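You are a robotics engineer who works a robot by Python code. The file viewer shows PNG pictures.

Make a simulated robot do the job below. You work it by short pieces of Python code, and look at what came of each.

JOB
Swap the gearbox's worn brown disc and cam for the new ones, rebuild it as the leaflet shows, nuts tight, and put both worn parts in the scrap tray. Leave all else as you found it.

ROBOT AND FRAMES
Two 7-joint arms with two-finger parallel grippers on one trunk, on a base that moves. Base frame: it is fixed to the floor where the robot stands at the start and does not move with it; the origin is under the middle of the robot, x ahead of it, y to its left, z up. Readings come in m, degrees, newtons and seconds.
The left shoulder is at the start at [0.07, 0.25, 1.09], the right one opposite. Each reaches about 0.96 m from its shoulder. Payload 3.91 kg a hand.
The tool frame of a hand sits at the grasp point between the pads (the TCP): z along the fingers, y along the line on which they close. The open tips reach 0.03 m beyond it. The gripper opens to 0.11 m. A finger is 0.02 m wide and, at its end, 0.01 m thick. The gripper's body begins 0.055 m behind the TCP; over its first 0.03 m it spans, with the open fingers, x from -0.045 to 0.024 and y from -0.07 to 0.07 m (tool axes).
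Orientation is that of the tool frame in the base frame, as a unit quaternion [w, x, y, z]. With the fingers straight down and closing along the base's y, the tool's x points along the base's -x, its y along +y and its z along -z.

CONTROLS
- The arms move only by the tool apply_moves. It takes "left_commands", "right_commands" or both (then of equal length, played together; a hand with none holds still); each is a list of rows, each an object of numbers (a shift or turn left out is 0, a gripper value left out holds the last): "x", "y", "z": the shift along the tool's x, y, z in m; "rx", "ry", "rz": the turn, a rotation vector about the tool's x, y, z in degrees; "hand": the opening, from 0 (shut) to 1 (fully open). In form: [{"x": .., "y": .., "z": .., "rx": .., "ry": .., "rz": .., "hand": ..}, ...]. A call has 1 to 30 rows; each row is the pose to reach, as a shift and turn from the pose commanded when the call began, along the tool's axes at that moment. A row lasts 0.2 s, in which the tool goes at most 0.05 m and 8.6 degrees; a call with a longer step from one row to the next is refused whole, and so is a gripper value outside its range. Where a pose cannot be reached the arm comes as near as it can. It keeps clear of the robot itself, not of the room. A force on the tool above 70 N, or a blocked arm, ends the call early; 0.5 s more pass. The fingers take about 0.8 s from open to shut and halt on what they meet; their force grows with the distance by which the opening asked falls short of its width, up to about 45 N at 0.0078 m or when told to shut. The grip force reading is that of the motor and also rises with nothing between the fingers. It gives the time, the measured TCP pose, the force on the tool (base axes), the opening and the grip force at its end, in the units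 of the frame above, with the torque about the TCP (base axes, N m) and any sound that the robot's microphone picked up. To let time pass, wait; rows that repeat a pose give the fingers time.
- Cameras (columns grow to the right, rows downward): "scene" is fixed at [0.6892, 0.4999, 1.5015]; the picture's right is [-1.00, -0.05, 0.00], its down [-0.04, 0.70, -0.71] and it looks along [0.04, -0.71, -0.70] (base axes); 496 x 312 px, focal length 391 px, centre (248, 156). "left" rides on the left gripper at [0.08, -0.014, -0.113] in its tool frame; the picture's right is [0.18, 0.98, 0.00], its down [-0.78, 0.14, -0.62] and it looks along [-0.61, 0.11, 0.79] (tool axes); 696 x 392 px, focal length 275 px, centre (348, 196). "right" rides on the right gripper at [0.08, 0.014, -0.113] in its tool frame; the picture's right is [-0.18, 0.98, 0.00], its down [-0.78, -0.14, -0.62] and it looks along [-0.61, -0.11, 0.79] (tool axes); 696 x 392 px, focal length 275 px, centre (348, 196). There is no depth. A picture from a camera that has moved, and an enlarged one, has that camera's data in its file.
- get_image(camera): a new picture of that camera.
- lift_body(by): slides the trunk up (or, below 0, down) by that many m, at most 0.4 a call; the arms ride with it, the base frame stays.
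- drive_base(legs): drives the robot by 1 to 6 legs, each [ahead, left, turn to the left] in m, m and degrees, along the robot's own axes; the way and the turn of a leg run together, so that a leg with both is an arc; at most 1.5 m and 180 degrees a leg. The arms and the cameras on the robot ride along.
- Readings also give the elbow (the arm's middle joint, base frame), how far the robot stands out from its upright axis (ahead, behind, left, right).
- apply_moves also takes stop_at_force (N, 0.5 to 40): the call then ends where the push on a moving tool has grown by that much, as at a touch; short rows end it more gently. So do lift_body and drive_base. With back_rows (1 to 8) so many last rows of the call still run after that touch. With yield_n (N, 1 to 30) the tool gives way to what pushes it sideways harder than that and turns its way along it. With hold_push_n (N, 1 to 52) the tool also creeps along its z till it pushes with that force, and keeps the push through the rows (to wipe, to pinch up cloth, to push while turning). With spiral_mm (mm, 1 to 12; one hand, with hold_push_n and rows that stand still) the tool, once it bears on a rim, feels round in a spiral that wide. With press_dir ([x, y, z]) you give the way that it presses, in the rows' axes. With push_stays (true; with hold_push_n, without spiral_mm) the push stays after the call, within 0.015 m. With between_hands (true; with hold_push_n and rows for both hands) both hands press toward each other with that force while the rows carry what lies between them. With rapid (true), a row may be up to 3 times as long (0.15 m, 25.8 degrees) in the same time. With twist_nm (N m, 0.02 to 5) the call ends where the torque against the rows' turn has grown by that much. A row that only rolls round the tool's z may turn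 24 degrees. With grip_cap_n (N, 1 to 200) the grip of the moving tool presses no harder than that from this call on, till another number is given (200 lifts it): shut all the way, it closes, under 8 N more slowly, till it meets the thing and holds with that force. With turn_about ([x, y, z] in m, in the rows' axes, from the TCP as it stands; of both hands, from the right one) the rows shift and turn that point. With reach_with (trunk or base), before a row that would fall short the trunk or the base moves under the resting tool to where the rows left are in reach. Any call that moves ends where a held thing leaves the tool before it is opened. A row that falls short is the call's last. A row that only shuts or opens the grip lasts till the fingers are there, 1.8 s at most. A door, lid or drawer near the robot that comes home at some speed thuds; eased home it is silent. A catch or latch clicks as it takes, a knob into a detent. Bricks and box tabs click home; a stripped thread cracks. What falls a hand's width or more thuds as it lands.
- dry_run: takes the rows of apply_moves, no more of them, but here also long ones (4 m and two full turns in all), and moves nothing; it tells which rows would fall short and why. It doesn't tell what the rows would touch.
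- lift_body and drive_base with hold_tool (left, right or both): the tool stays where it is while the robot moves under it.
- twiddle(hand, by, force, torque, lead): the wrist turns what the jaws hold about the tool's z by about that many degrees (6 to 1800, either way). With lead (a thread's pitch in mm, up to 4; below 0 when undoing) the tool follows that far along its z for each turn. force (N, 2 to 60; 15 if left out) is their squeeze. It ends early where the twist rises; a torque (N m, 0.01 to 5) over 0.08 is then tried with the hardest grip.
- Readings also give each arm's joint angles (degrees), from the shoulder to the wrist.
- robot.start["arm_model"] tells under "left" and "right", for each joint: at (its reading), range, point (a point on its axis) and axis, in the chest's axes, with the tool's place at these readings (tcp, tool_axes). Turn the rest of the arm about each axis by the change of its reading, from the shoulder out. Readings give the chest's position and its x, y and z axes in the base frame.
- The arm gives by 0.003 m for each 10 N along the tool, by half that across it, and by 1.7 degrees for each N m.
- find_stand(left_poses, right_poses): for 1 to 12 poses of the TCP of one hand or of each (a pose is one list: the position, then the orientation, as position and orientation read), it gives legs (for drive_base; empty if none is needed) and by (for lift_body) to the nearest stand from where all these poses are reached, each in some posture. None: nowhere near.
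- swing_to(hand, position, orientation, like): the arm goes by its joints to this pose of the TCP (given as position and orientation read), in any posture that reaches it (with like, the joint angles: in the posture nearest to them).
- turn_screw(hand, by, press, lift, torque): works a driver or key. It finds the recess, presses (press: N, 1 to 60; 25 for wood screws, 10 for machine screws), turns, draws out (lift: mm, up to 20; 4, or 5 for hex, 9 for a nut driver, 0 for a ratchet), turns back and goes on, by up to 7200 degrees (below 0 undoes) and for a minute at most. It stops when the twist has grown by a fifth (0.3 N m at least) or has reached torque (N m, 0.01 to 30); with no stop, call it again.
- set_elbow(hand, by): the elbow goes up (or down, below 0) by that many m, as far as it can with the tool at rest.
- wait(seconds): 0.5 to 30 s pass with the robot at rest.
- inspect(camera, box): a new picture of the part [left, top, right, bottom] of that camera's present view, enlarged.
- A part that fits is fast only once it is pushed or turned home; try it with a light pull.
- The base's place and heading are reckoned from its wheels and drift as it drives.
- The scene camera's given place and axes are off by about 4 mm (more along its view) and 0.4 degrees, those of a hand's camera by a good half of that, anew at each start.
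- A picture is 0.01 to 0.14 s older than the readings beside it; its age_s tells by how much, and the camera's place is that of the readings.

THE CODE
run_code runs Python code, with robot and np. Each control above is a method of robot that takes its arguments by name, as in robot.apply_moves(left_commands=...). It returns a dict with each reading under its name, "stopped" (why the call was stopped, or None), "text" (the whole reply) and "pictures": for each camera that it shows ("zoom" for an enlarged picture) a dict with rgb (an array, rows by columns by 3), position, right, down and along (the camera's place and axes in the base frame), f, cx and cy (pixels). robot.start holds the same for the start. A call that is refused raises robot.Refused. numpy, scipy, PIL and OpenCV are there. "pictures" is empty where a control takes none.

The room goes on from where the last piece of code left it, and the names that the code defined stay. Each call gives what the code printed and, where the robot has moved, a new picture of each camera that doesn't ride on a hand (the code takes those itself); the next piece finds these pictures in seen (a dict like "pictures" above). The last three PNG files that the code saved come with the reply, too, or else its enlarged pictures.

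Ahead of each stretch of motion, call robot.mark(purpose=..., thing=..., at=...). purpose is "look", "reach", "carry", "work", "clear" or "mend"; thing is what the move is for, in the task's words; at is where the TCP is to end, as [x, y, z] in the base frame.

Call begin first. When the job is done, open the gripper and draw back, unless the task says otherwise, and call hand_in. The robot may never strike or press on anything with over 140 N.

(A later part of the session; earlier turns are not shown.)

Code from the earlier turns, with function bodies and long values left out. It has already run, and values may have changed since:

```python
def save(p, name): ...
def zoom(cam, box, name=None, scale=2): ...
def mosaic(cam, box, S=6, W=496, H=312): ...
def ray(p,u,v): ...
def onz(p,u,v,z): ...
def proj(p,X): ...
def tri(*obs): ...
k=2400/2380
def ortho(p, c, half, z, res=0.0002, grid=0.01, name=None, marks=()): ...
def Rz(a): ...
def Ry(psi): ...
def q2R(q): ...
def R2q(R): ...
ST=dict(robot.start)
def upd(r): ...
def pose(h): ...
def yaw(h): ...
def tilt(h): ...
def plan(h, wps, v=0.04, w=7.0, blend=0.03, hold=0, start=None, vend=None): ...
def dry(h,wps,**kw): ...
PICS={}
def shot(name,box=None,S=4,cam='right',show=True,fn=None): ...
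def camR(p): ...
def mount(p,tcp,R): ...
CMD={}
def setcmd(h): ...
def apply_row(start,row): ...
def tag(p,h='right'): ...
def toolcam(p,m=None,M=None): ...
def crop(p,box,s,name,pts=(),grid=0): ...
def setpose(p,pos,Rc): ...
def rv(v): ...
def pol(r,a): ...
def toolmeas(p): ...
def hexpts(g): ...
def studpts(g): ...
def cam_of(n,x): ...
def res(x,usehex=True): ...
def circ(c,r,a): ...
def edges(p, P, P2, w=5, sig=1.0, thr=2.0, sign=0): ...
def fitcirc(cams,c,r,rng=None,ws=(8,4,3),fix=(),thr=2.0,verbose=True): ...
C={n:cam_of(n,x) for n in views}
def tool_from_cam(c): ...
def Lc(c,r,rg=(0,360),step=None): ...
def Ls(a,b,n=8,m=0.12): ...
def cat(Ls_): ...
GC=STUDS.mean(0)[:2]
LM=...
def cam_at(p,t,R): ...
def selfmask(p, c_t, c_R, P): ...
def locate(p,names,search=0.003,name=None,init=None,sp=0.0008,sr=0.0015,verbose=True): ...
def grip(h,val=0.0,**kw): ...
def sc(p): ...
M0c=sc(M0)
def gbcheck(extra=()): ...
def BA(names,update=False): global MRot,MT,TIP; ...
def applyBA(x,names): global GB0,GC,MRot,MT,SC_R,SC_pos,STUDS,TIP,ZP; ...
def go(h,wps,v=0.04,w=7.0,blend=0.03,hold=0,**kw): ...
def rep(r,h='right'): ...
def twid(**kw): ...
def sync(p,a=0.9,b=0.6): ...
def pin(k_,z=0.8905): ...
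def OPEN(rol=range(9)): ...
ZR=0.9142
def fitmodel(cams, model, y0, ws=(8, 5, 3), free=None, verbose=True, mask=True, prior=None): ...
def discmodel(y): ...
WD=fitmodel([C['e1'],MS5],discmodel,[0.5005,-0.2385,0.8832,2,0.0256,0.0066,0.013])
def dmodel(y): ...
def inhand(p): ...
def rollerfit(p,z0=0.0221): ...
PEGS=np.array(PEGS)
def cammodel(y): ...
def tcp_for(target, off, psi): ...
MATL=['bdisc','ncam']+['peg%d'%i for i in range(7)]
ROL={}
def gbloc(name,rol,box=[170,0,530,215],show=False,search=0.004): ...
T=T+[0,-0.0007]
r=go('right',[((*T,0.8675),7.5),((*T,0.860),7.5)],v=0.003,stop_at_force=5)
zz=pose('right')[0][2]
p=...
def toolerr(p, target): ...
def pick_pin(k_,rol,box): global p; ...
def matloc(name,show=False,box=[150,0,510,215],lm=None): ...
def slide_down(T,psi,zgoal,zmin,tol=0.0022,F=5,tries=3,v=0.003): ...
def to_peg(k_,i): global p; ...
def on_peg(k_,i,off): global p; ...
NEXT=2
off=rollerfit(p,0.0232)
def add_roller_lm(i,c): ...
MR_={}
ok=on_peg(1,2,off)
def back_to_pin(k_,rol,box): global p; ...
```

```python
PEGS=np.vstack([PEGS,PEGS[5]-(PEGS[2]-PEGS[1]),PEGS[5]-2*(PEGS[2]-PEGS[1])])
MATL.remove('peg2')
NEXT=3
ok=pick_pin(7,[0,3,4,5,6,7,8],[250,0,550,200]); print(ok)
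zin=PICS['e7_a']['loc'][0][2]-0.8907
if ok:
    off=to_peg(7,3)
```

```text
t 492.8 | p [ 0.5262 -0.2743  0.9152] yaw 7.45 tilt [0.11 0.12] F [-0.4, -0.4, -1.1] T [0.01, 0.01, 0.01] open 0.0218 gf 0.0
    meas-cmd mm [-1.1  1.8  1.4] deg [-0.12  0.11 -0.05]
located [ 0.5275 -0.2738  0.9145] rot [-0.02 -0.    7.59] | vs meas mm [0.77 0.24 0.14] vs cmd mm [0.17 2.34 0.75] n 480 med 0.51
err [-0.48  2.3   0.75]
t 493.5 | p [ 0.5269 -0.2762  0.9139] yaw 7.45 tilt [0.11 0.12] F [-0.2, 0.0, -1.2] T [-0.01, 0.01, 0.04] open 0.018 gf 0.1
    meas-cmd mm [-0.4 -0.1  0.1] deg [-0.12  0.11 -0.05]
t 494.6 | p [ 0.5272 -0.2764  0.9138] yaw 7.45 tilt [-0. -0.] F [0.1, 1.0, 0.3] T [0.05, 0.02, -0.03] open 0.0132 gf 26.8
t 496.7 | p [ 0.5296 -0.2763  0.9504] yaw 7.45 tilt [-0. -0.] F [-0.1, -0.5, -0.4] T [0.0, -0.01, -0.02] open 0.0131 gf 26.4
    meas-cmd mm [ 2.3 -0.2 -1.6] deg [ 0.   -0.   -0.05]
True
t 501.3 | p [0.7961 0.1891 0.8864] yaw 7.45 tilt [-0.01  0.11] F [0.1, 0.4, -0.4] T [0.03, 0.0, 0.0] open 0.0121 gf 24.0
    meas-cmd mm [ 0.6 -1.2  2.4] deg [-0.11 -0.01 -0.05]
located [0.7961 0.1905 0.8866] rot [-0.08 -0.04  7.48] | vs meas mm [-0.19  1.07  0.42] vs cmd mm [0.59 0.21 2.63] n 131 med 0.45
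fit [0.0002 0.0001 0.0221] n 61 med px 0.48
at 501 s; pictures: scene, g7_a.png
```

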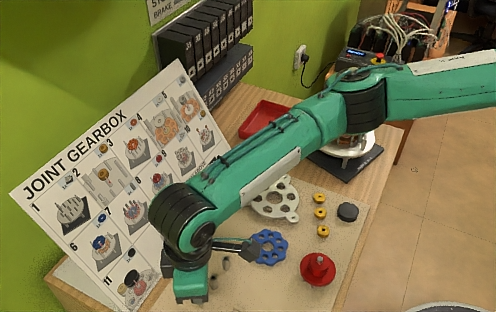

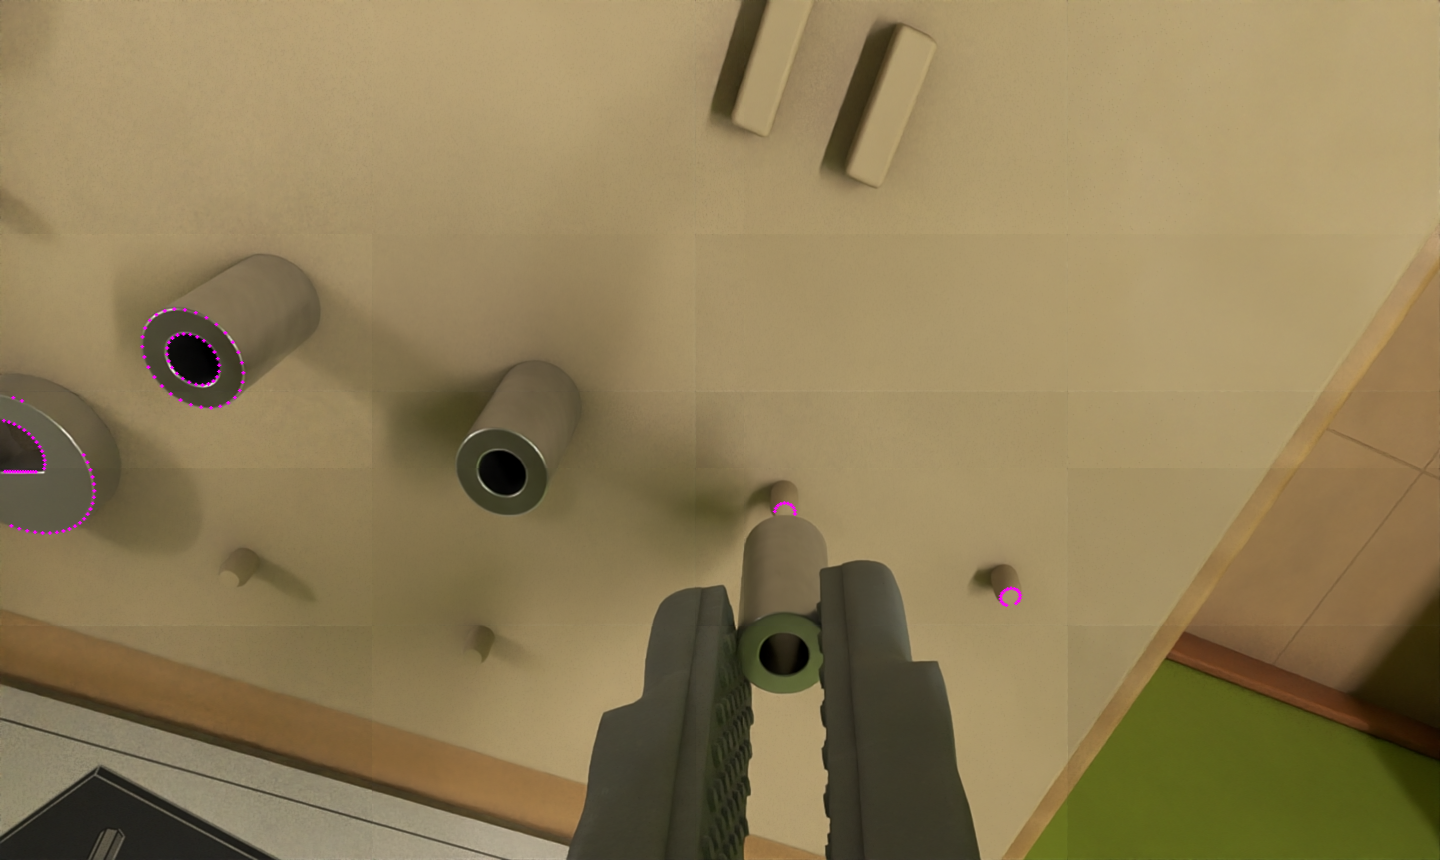

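```python
off=rollerfit(p,zin)
add_roller_lm(2,C['g7_a'])
for i,a in((7,(479,654)),(8,(230,577))):
    print(PEGS[i],onz(C['g7_a'],*a,0.817))
    y=fitcirc([C['g7_a']],PEGS[i],0.0018,fix='zr',ws=(5,3),thr=0.8); PEGS[i]=y[:3]; LM['peg%d'%i]=Lc(PEGS[i],0.0018,step=20); MATL.append('peg%d'%i)
ok=on_peg(7,3,off); print(ok)
if ok: back_to_pin(6,[0,3,4,5,6,8],[250,0,610,215])
```

```text
fit [-0.0008 -0.0001  0.0238] n 60 med px 0.63
fit [0.7764 0.1491 0.8414] n 66 med px 0.47
[0.8208 0.1288 0.817 ] [0.8218 0.1299 0.817 ]
circle [0.8212 0.1287 0.817  0.0018] n 77 med px 0.60
[0.8023 0.0878 0.817 ] [0.8035 0.0878 0.817 ]
circle [0.8023 0.0879 0.817  0.0018] n 56 med px 0.59
t 502.4 | p [0.7959 0.1894 0.8748] yaw 7.45 tilt [-0.01  0.11] F [-0.2, 0.4, -0.8] T [-0.01, 0.01, -0.03] open 0.0121 gf 23.8
    meas-cmd mm [ 1.3 -0.9 -1. ] deg [-0.11 -0.01 -0.05]
located [0.7951 0.1898 0.875 ] rot [-0.09  0.02  7.48] | vs meas mm [-0.6 -0.4 -0.3] vs cmd mm [ 0.44 -0.54 -0.86] n 159 med 0.49
err [-0.36 -0.6   9.64]
t 504.2 | p [0.7933 0.1897 0.8636] yaw 7.45 tilt [-0.01  0.11] F [0.0, 1.2, 1.3] T [0.0, 0.0, 0.02] open 0.0121 gf 24.2
    stopped in row 7 (right hand): the force on the tool changed by as much as was asked; the commanded pose now lies on the row's line, as far along as the tool got
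    meas-cmd mm [-1.3 -0.6  3.3] deg [-0.11 -0.01 -0.05]
    (cmd z reset)
True
t 504.8 | p [0.7935 0.1895 0.8633] yaw 7.45 tilt [0.11 0.12] F [0.5, -0.4, 0.0] T [-0.02, -0.01, -0.01] open 0.0221 gf 0.0
t 509.6 | p [ 0.4982 -0.2899  0.9301] yaw 7.45 tilt [0.11 0.01] F [-0.3, -0.4, 0.5] T [-0.03, 0.01, 0.0] open 0.0221 gf 0.1
    meas-cmd mm [ 0.9 -4.3  0.1] deg [-0.01  0.11 -0.05]
located [ 0.4982 -0.2889  0.9297] rot [0.05 0.06 7.62] | vs meas mm [-0.79  0.96 -0.43] vs cmd mm [ 0.86 -3.33 -0.3 ] n 516 med 0.50
at 510 s; pictures: scene, e6_h.png
```

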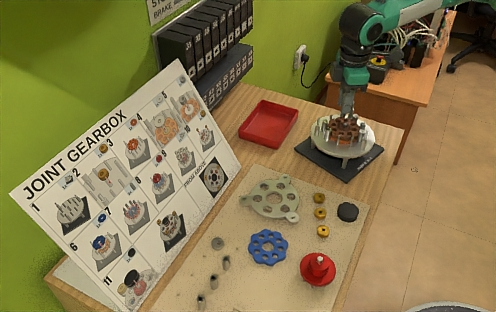

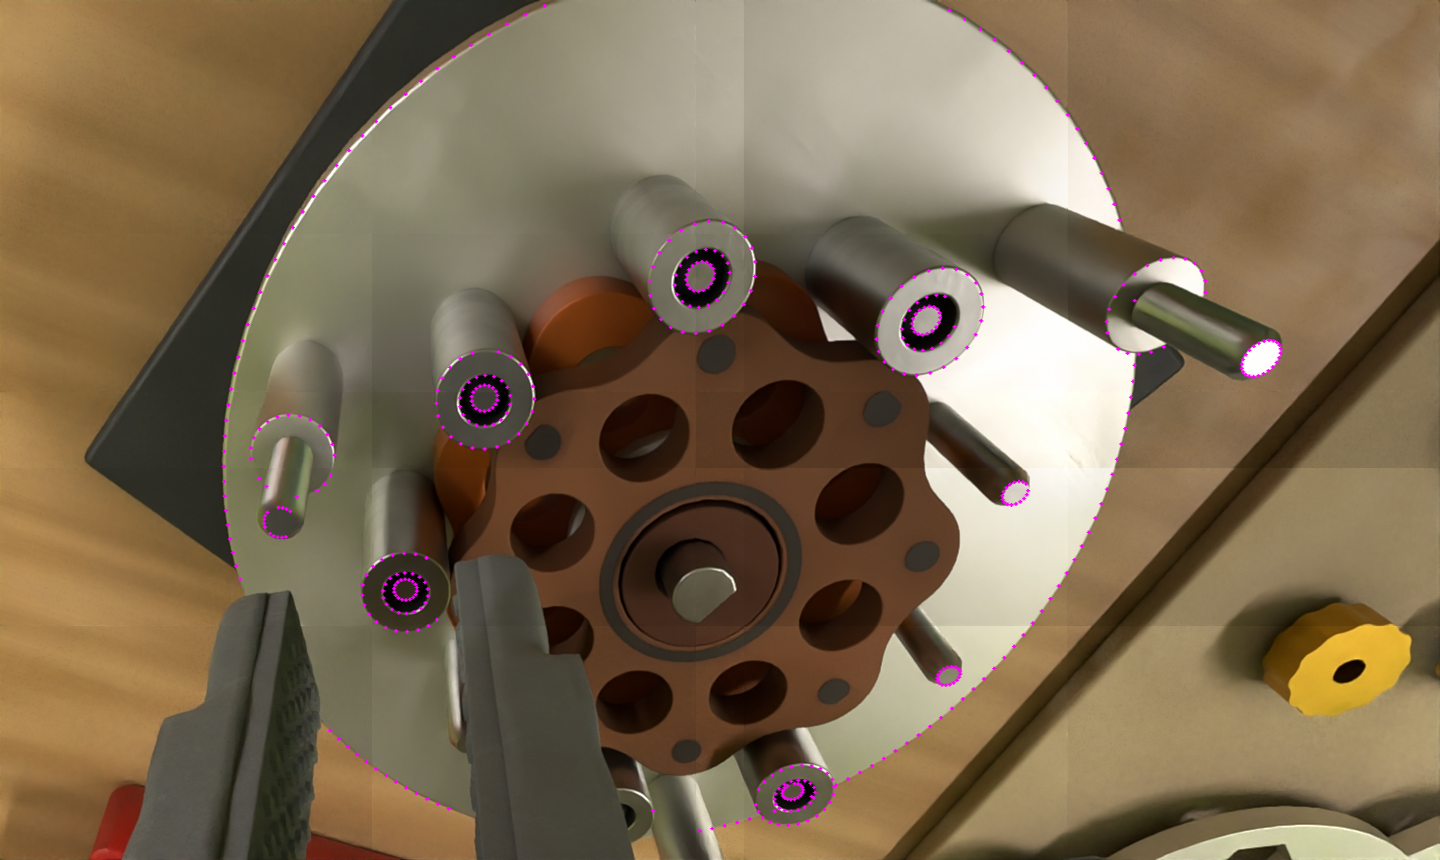

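```python
def pick_pin(k_,rol,box,gain=0.85):
    global p
    tg=np.r_[pin(k_)[:2],0.9138]
    sync(p,gain,0.5)
    go('right',[((*tg[:2],0.924),7.5),(tg,7.5)],v=0.008)
    p=gbloc('e%d_a'%k_,rol,box,search=0.003); e=toolerr(p,tg); print('err',e.round(2))
    if abs(e[1])>1.0 or abs(e[0])>2.5 or e[2]>1.0 or e[2]<-1.3:
        sync(p,0.9,0.3); go('right',[(tg,7.5,0.018)])
    grip('right',0)
    if abs(ST['right_opening']-0.0128)>0.001: return False
    robot.mark(purpose='carry',thing='roller, to a peg on the mat',at=[*PEGS[NEXT][:2],0.864])
    r=go('right',[((*tg[:2],0.952),7.5)],v=0.008,stop_at_force=8)
    return not r['stopped'] and abs(ST['right_opening']-0.0128)<0.001
MATL.remove('peg3'); NEXT=7
ok=pick_pin(6,[0,3,4,5,6,8],[250,0,550,200],gain=0.4); print(ok)
zin=PICS['e6_a']['loc'][0][2]-0.8907
if ok: off=to_peg(6,7)
```

```text
t 510.8 | p [ 0.4973 -0.2847  0.9134] yaw 7.45 tilt [0.11 0.01] F [0.4, 0.4, 0.2] T [0.0, -0.01, 0.03] open 0.0221 gf 0.1
    meas-cmd mm [-0.   0.9 -0.4] deg [-0.01  0.11 -0.05]
located [ 0.497  -0.2843  0.9134] rot [0.06 0.06 7.61] | vs meas mm [-0.07  0.15 -0.43] vs cmd mm [-0.28  1.22 -0.37] n 402 med 0.51
err [ 0.11  1.24 -0.37]
t 511.4 | p [ 0.4966 -0.2853  0.9147] yaw 7.45 tilt [0.11 0.01] F [0.8, -0.3, 0.2] T [0.04, 0.02, 0.03] open 0.018 gf 0.0
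    meas-cmd mm [-0.7  0.3  0.9] deg [-0.01  0.11 -0.05]
t 512.3 | p [ 0.4967 -0.2871  0.9143] yaw 7.45 tilt [ 0.01 -0.23] F [0.2, -2.1, -0.8] T [0.02, 0.02, 0.03] open 0.013 gf 27.9
t 514.5 | p [ 0.4963 -0.2847  0.9521] yaw 7.45 tilt [-0.1  -0.24] F [0.0, 0.1, -0.4] T [-0.01, 0.0, -0.03] open 0.013 gf 28.2
    meas-cmd mm [-1.   0.9  0.1] deg [ 0.24 -0.1  -0.05]
True
t 518.4 | p [0.8208 0.1293 0.8818] yaw 7.45 tilt [-0.12  0.11] F [-0.2, 0.0, -0.8] T [0.02, -0.02, 0.0] open 0.013 gf 27.5
    meas-cmd mm [-0.4  0.6 -2.2] deg [-0.11 -0.12 -0.05]
located [0.8215 0.1291 0.8821] rot [-0.1  -0.11  7.49] | vs meas mm [ 0.28 -0.17  0.16] vs cmd mm [ 0.35  0.34 -1.85] n 230 med 0.57
fit [-0.0005  0.0002  0.0221] n 61 med px 0.43
at 518 s; pictures: scene, g6_a.png
```

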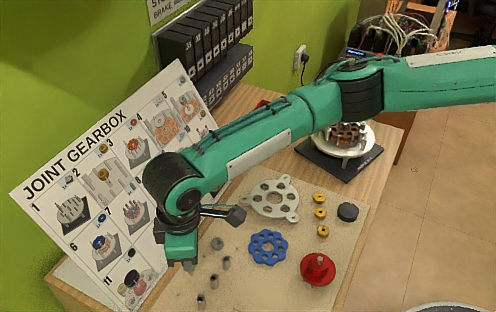

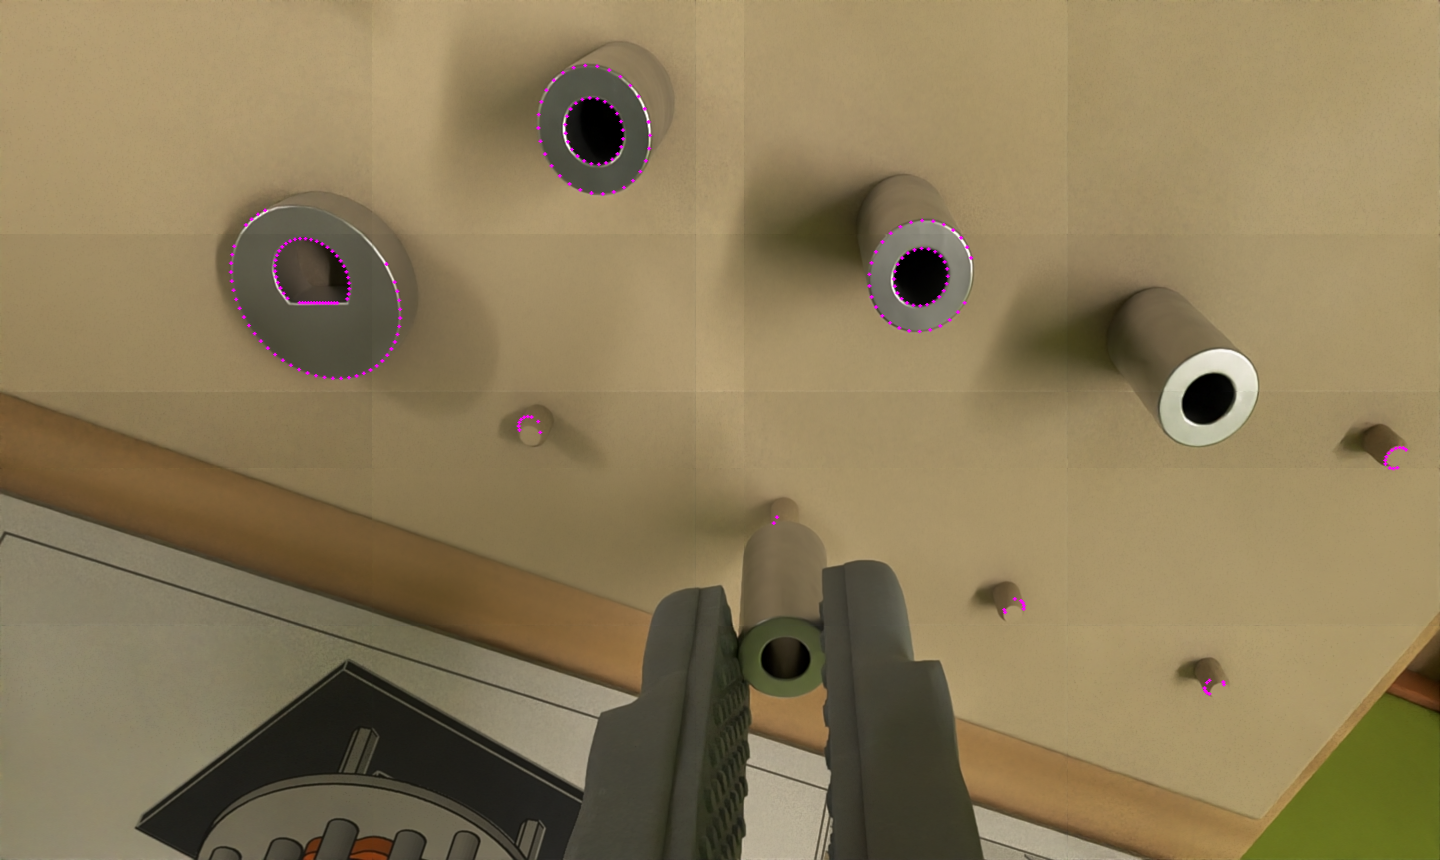

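```python
c=C['g6_a']
a=onz(c,530,436,0.817); b=onz(c,1013,611,0.817); d=onz(c,1215,689,0.817); print(a,b,d,(a+b)/2,PEGS[7])
PEGS[8]=a; PEGS[5]=b; PEGS[6]=d; PEGS[7]=(a+b)/2
for i in(5,6,7,8): LM['peg%d'%i]=Lc(PEGS[i],0.0018,step=20)
MATL.remove('peg7'); add_roller_lm(3,c)
off=rollerfit(p,0.0232)
ok=on_peg(6,7,off); print(ok)
```

```text
[0.8038 0.0877 0.817 ] [0.8402 0.1698 0.817 ] [0.8589 0.2099 0.817 ] [0.822  0.1288 0.817 ] [0.8212 0.1287 0.817 ]
fit [0.7941 0.1896 0.8414] n 66 med px 0.76
fit [-0.0011  0.0001  0.0232] n 60 med px 0.42
t 519.9 | p [0.8212 0.1278 0.8772] yaw 7.45 tilt [-0.11 -0.01] F [0.1, 0.2, 0.1] T [0.0, -0.01, 0.0] open 0.013 gf 28.1
    meas-cmd mm [ 0.4 -0.8  2. ] deg [ 0.01 -0.11 -0.05]
located [0.8219 0.1285 0.8766] rot [-0.03 -0.09  7.49] | vs meas mm [0.68 1.02 0.  ] vs cmd mm [ 1.08 -0.1   1.44] n 292 med 0.59
err [-1.08 -0.25 11.94]
t 520.3 | p [0.8212 0.1273 0.8752] yaw 7.45 tilt [-0. -0.] F [-0.9, 0.7, -1.5] T [0.02, 0.02, -0.01] open 0.013 gf 27.8
    meas-cmd mm [ 0.4 -1.3  0.7] deg [ 0.    0.   -0.05]
t 522.2 | p [0.8188 0.1269 0.8647] yaw 7.45 tilt [-0. -0.] F [-0.1, 0.8, 1.2] T [0.01, -0.01, 0.01] open 0.013 gf 27.7
    stopped in row 7 (right hand): the force on the tool changed by as much as was asked; the commanded pose now lies on the row's line, as far along as the tool got
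    meas-cmd mm [-2.  -1.7  5. ] deg [ 0.   -0.   -0.05]
    (cmd z reset)
True
at 522 s; pictures: scene, 759_zoom.png, 760_zoom.png, 761_zoom.png
```

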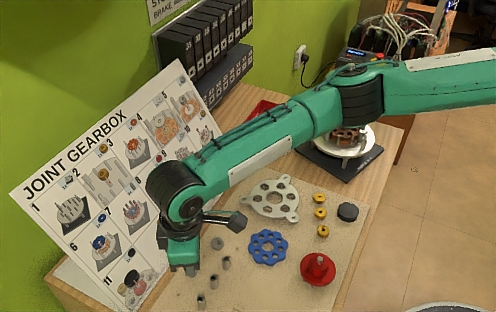

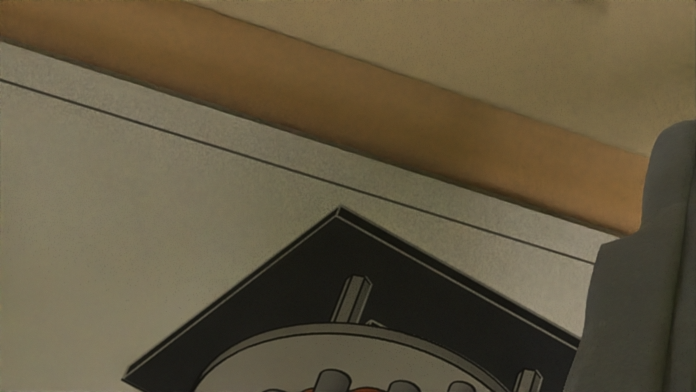

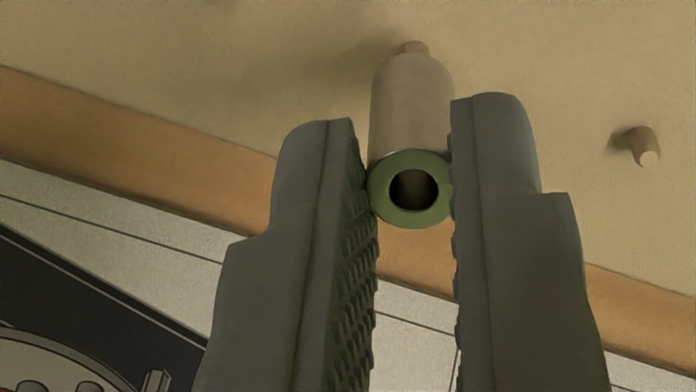

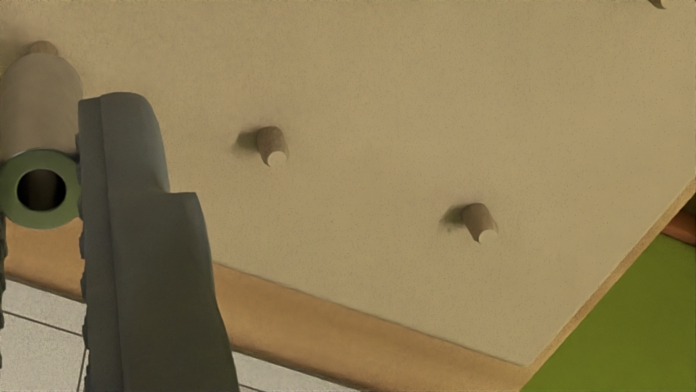

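```python
T=CMD['right'][0][:2]
robot.mark(purpose='clear',thing='roller on its peg',at=[*T,0.89])
grip('right',0.022)
LAT=pol(1,187.45)[:2]; AX=pol(1,97.45)[:2]
TD=GC-0.0066*LAT+0.0012*AX
robot.mark(purpose='reach',thing='worn brown disc',at=[*TD,0.903])
go('right',[((*T,0.905),7.45,0.022),((0.68,-0.02,0.972),7.45,0.06),((*TD,0.975),7.45,0.089),((*TD,0.928),7.45,0.089)],blend=0.025,v=0.04)
REST=[0,3,4,5,8]
p=gbloc('w1',REST,[180,0,520,230],show=True,search=0.005); print(toolerr(p,np.r_[TD,0.928]))
```

```text
t 522.8 | p [0.819  0.1288 0.8636] yaw 7.45 tilt [0.22 0.13] F [-0.3, 0.2, 0.4] T [0.0, 0.0, 0.04] open 0.0218 gf 0.1
t 527.3 | p [ 0.5047 -0.2372  0.9268] yaw 7.22 tilt [-0.22 -0.13] F [0.2, 0.5, -0.8] T [0.0, -0.03, -0.02] open 0.089 gf 0.1
    meas-cmd mm [-1.1  0.4 -1.2] deg [ 0.13 -0.22 -0.23]
located [ 0.5041 -0.2375  0.9268] rot [ 0.26 -0.2   7.39] | vs meas mm [-0.51  0.23  0.28] vs cmd mm [-1.61  0.09 -1.24] n 544 med 0.49
[ 1.5884  0.2908 -1.2406]
at 527 s; pictures: scene, w1.png
```

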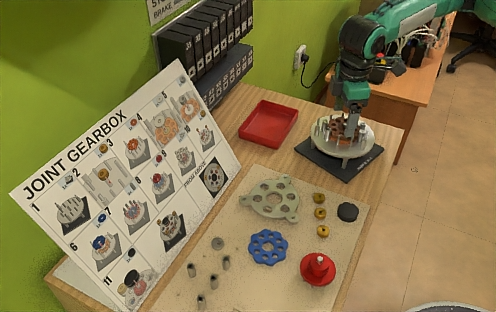

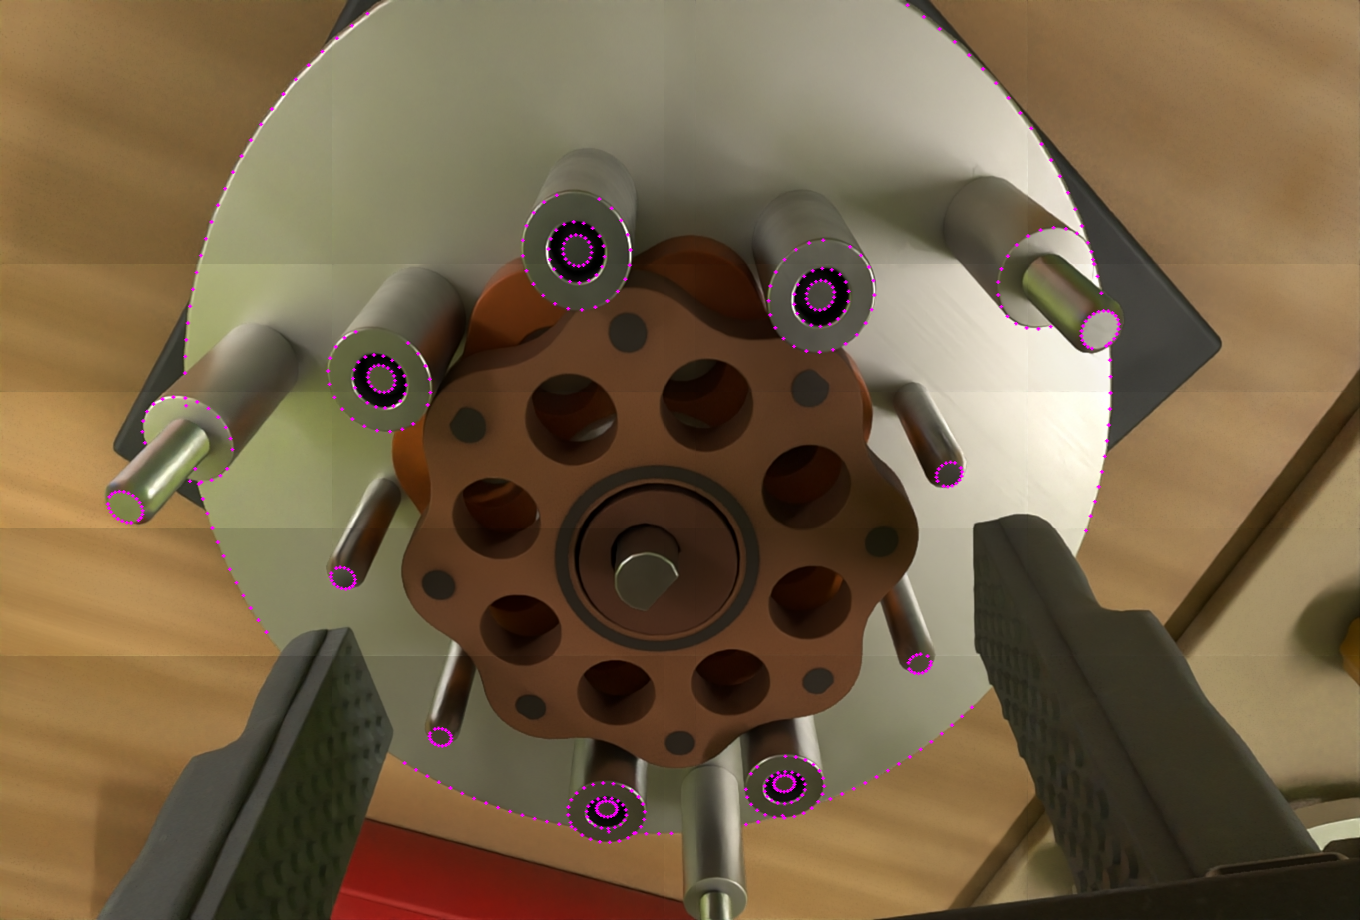

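```python
WD=fitmodel([C['w1']],discmodel,WD,free=[0,1,3]); print((WD[:2]-GC)*1e3)
sync(p,0.9,0.5)
r=go('right',[((*TD,0.922),7.45),((*TD,0.9032),7.45)],v=0.004,stop_at_force=4)
p=gbloc('w2',REST,[170,0,530,230],show=True,search=0.003); print(toolerr(p,np.r_[TD,0.9032]))
```

```text
fit [ 0.5006 -0.2382  0.8827  3.2468  0.0255  0.0066  0.013 ] n 299 med px 0.23
[1.2022 1.4103]
t 529.2 | p [ 0.5062 -0.2364  0.9037] yaw 7.34 tilt [ 0.02 -0.34] F [1.3, 0.4, 0.5] T [0.0, 0.02, 0.01] open 0.089 gf 0.0
    meas-cmd mm [0.4 1.2 0.5] deg [ 0.34  0.02 -0.11]
located [ 0.5062 -0.2369  0.9041] rot [ 0.29 -0.11  7.42] | vs meas mm [-0.19 -0.31  0.22] vs cmd mm [0.41 0.64 0.9 ] n 444 med 0.48
[-0.4864  0.5868  0.8984]
at 529 s; pictures: scene, w2.png
```

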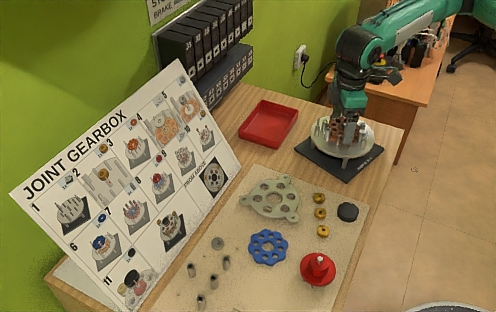

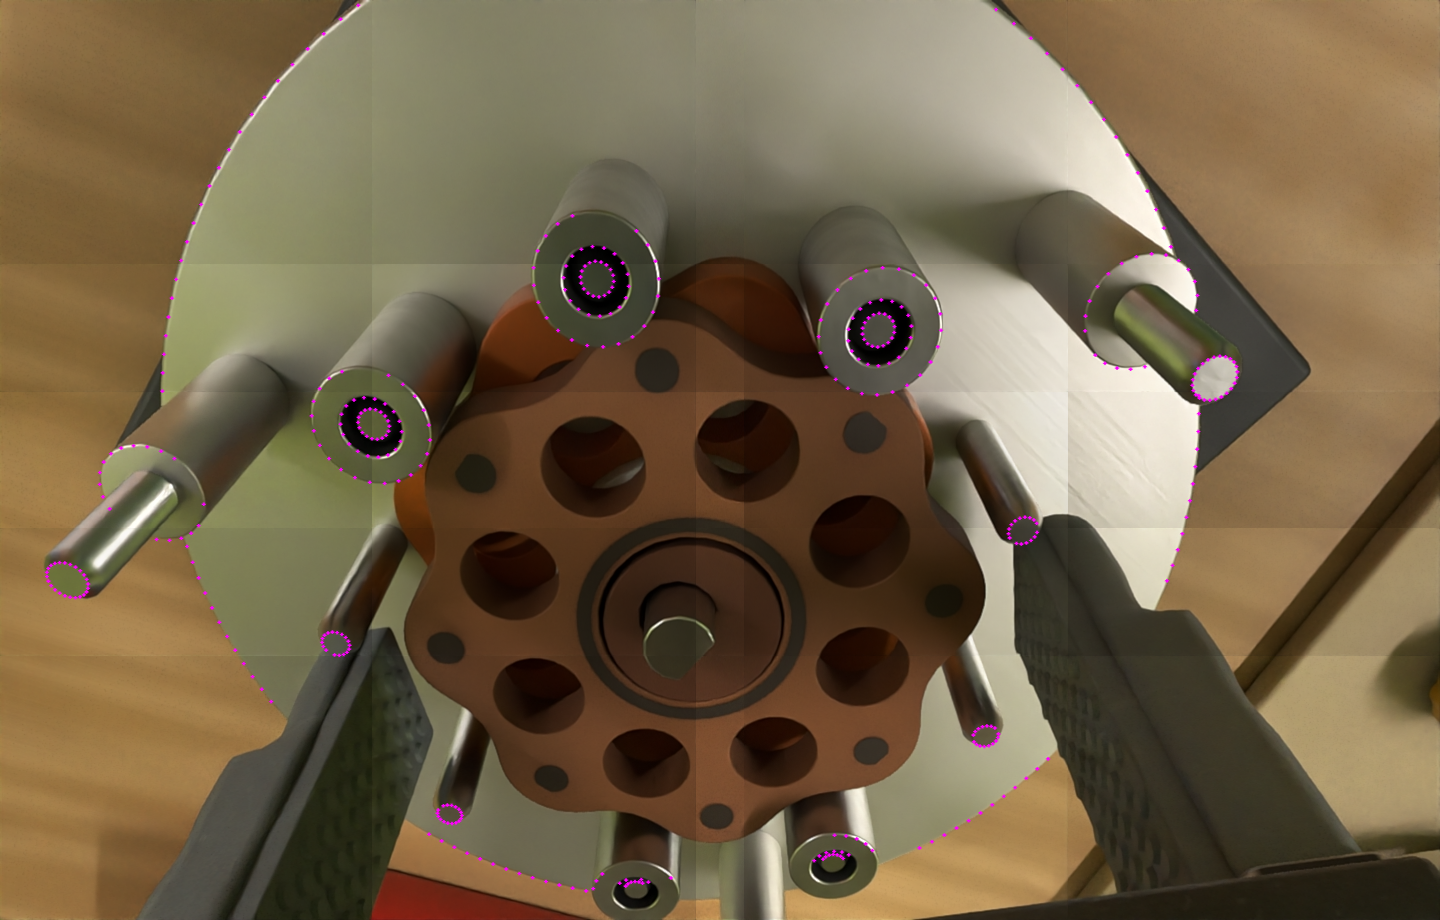

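```python
grip('right',0,grip_cap_n=35)
p=gbloc('w3',REST,[200,0,500,230],show=False,search=0.003); print(toolerr(p,np.r_[TD,0.9032]))
y=fitmodel([C['w3']],discmodel,WD,free=[0,1,3])
robot.mark(purpose='carry',thing='worn brown disc, to the scrap tray',at=[0.665,-0.33,0.84])
r=go('right',[((*TD,0.932),7.45)],v=0.004,stop_at_force=8)
p=gbloc('w4',REST,[200,0,500,230],show=True,search=0.003)
Z=sc(zoom('scene',[310,100,380,150],'s.png'))
```

```text
t 530.2 | p [ 0.5054 -0.2359  0.9035] yaw 7.34 tilt [ 0.01 -0.11] F [0.6, 0.3, 0.3] T [-0.02, 0.03, -0.01] open 0.0794 gf 30.6
located [ 0.5057 -0.2365  0.9037] rot [ 0.07 -0.03  7.39] | vs meas mm [-0.35  0.1  -0.43] vs cmd mm [-0.07  1.03  0.5 ] n 397 med 0.47
[-0.0619  1.0264  0.4995]
fit [ 0.5006 -0.2372  0.8827  2.6061  0.0255  0.0066  0.013 ] n 300 med px 0.25
t 532.6 | p [ 0.5051 -0.2372  0.9327] yaw 7.34 tilt [ 0.01 -0.11] F [-0.1, -1.2, -0.5] T [0.0, -0.02, 0.02] open 0.0794 gf 30.3
    meas-cmd mm [-0.7  0.4  0.7] deg [ 0.11  0.01 -0.11]
located [ 0.5055 -0.2376  0.9322] rot [0.06 0.02 7.4 ] | vs meas mm [ 0.16 -0.66 -0.14] vs cmd mm [-0.3  -0.01  0.24] n 399 med 0.47
at 533 s; pictures: scene, w4.png, s.png
```

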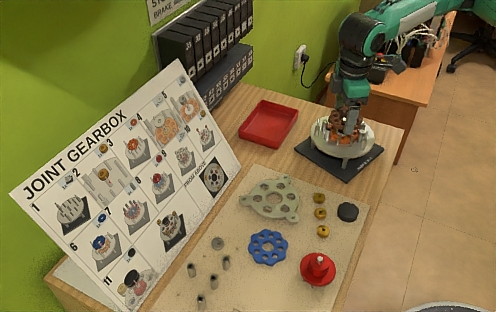

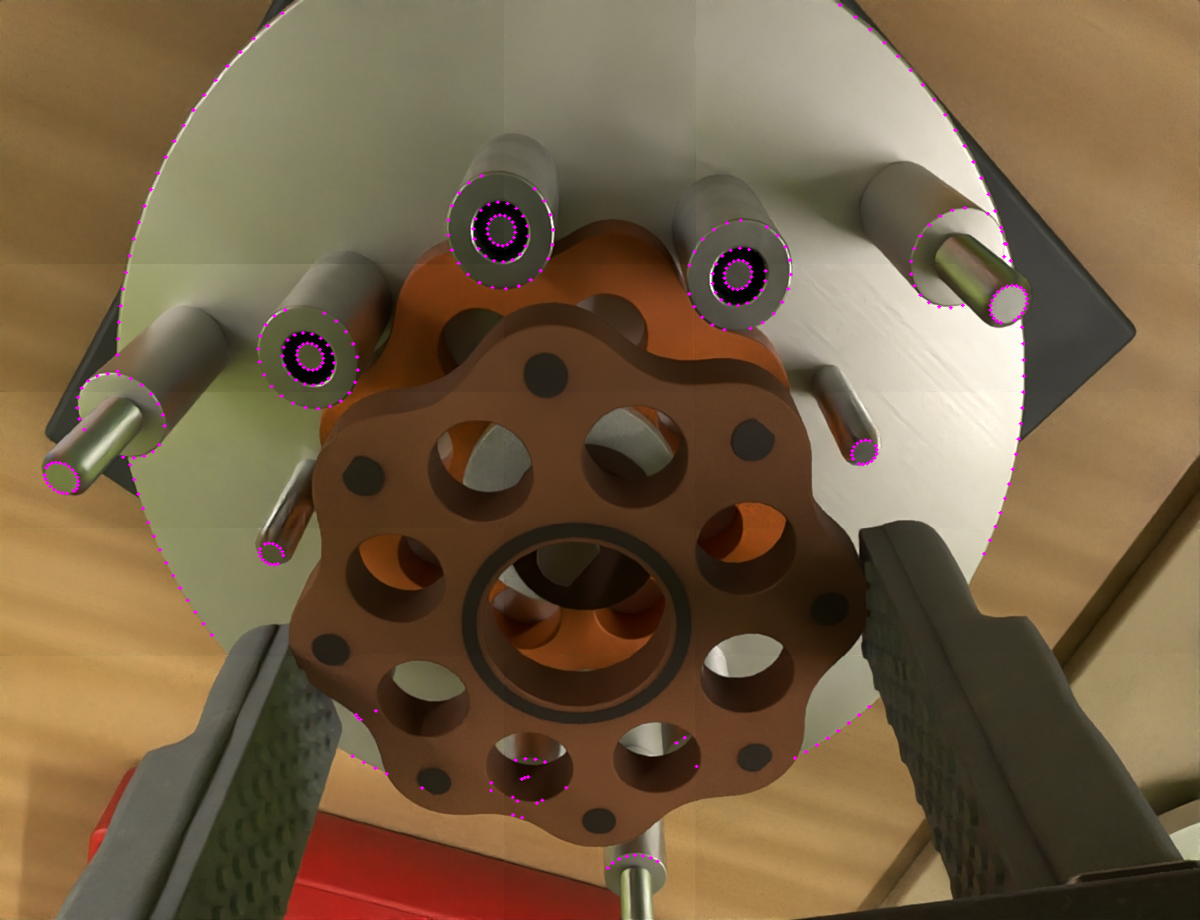

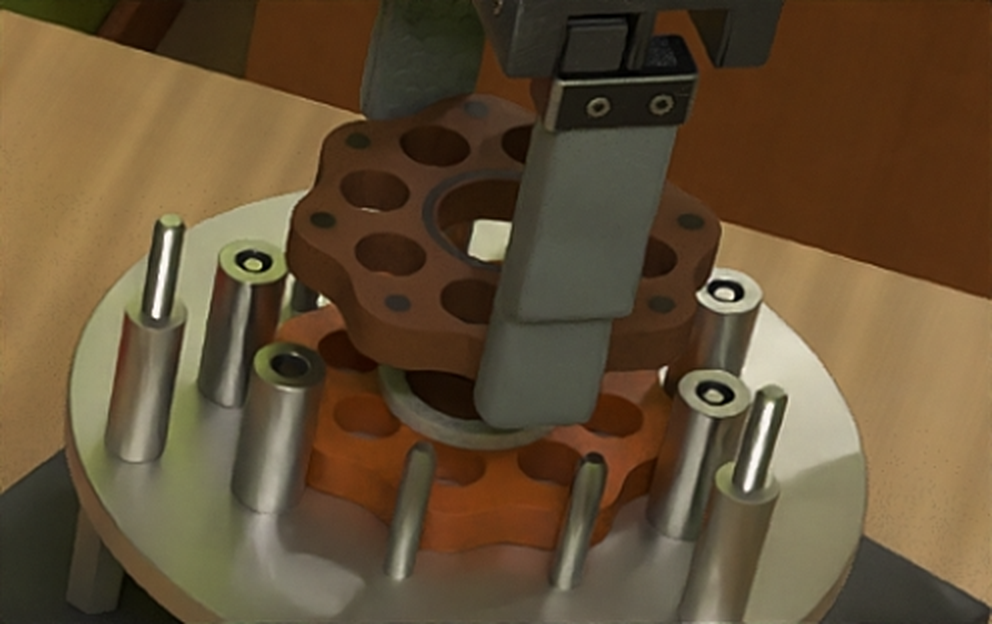

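```python
T0=tri((M0c,1560*k,299*k),(C['r1'],20,790),(C['ml'],232,742)); T1=tri((M0c,1774*k,357*k),(C['r1'],93,538),(C['ml'],234,487)); T3=tri((M0c,1424*k,468*k),(C['r1'],358,849))
print(T0,T1,T3)
zt=0.833
ortho(M0c,(0.675,-0.31),0.1,zt,res=0.00025,grid=0.02,name='a.png')
ortho(C['r1'],(0.675,-0.31),0.1,zt,res=0.00025,grid=0.02,name='b.png')
ortho(C['n6'],(0.675,-0.31),0.1,zt,res=0.00025,grid=0.02,name='c.png');
```

```text
(array([ 0.7025, -0.4107,  0.8287]), [0.000559629140281708, 0.0008965559354205304, 0.0006690933932834322]) (array([ 0.6018, -0.3681,  0.83  ]), [0.00016194506661938629, 0.00035808161066361695, 0.0004909973713135699]) (array([ 0.7579, -0.2792,  0.8305]), [0.0004773338125855786, 0.0004773338125855516])
at 533 s; pictures: a.png, b.png, c.png
```

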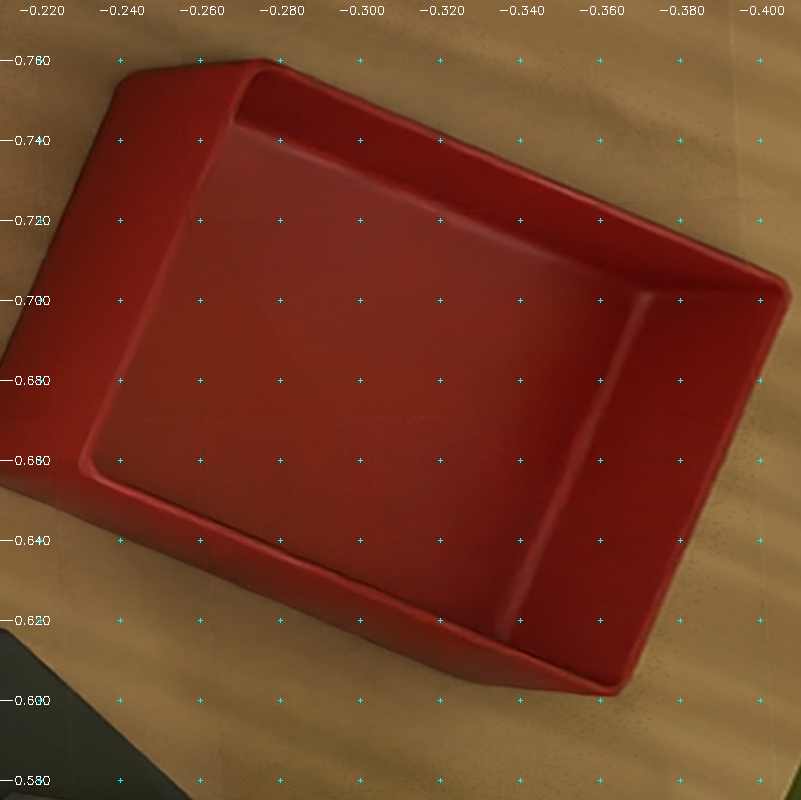

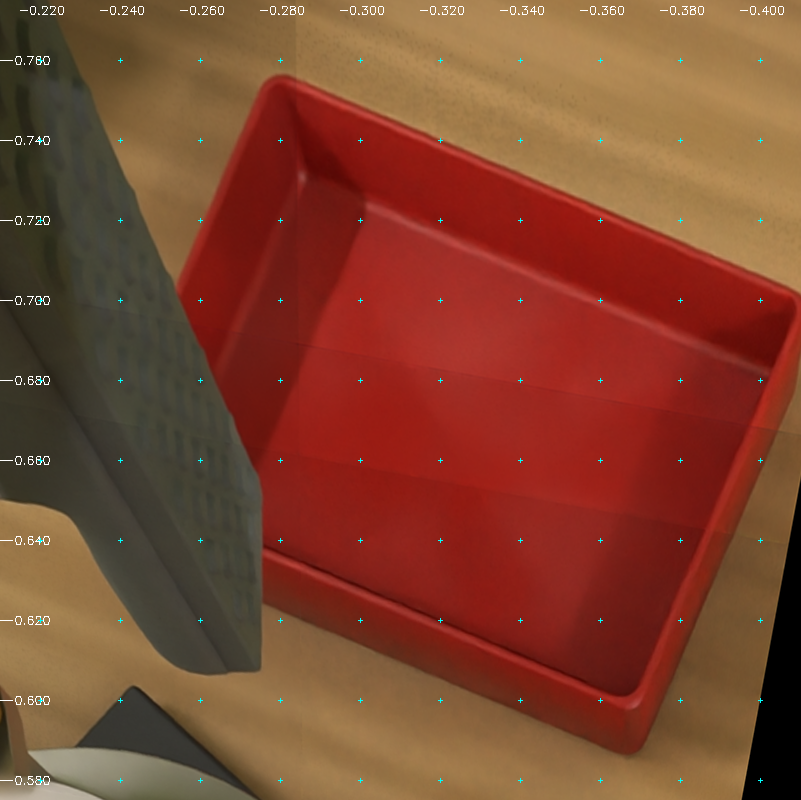

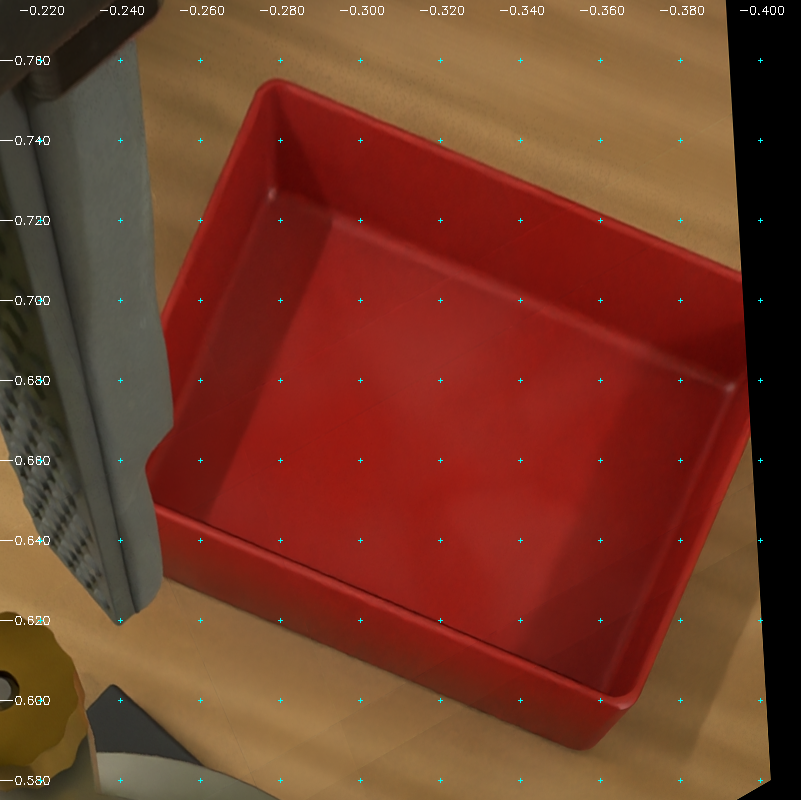

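```python
TC=np.array([0.680,-0.324]); U_=pol(1,67)[:2]; V_=pol(1,-23)[:2]
T=tcp_for(TC-0.005*U_+0.005*V_,(0.0052,0),-23)
go('right',[((*TD,0.972),7.45),((0.60,-0.29,0.97),-10),((*T,0.93),-23),((*T,0.872),-23)],blend=0.025,v=0.035)
p=shot('t1',[150,0,550,250],S=3)
c=cam_at(p,*toolmeas(p))
ortho(c,TC,0.1,0.830,res=0.00025,grid=0.02,name='a.png',marks=[(*(TC+a*U_*0.07+b*V_*0.054),0.002) for a in(-1,1) for b in(-1,1)]);
```

```text
t 535.4 | p [ 0.6854 -0.3339  0.8714] yaw -23.07 tilt [0.16 0.2 ] F [-0.4, -0.4, -0.1] T [-0.02, -0.06, 0.0] open 0.0794 gf 30.7
    meas-cmd mm [-2.  -1.3 -0.6] deg [-0.2   0.16 -0.07]
at 535 s; pictures: scene, t1.png, a.png
```

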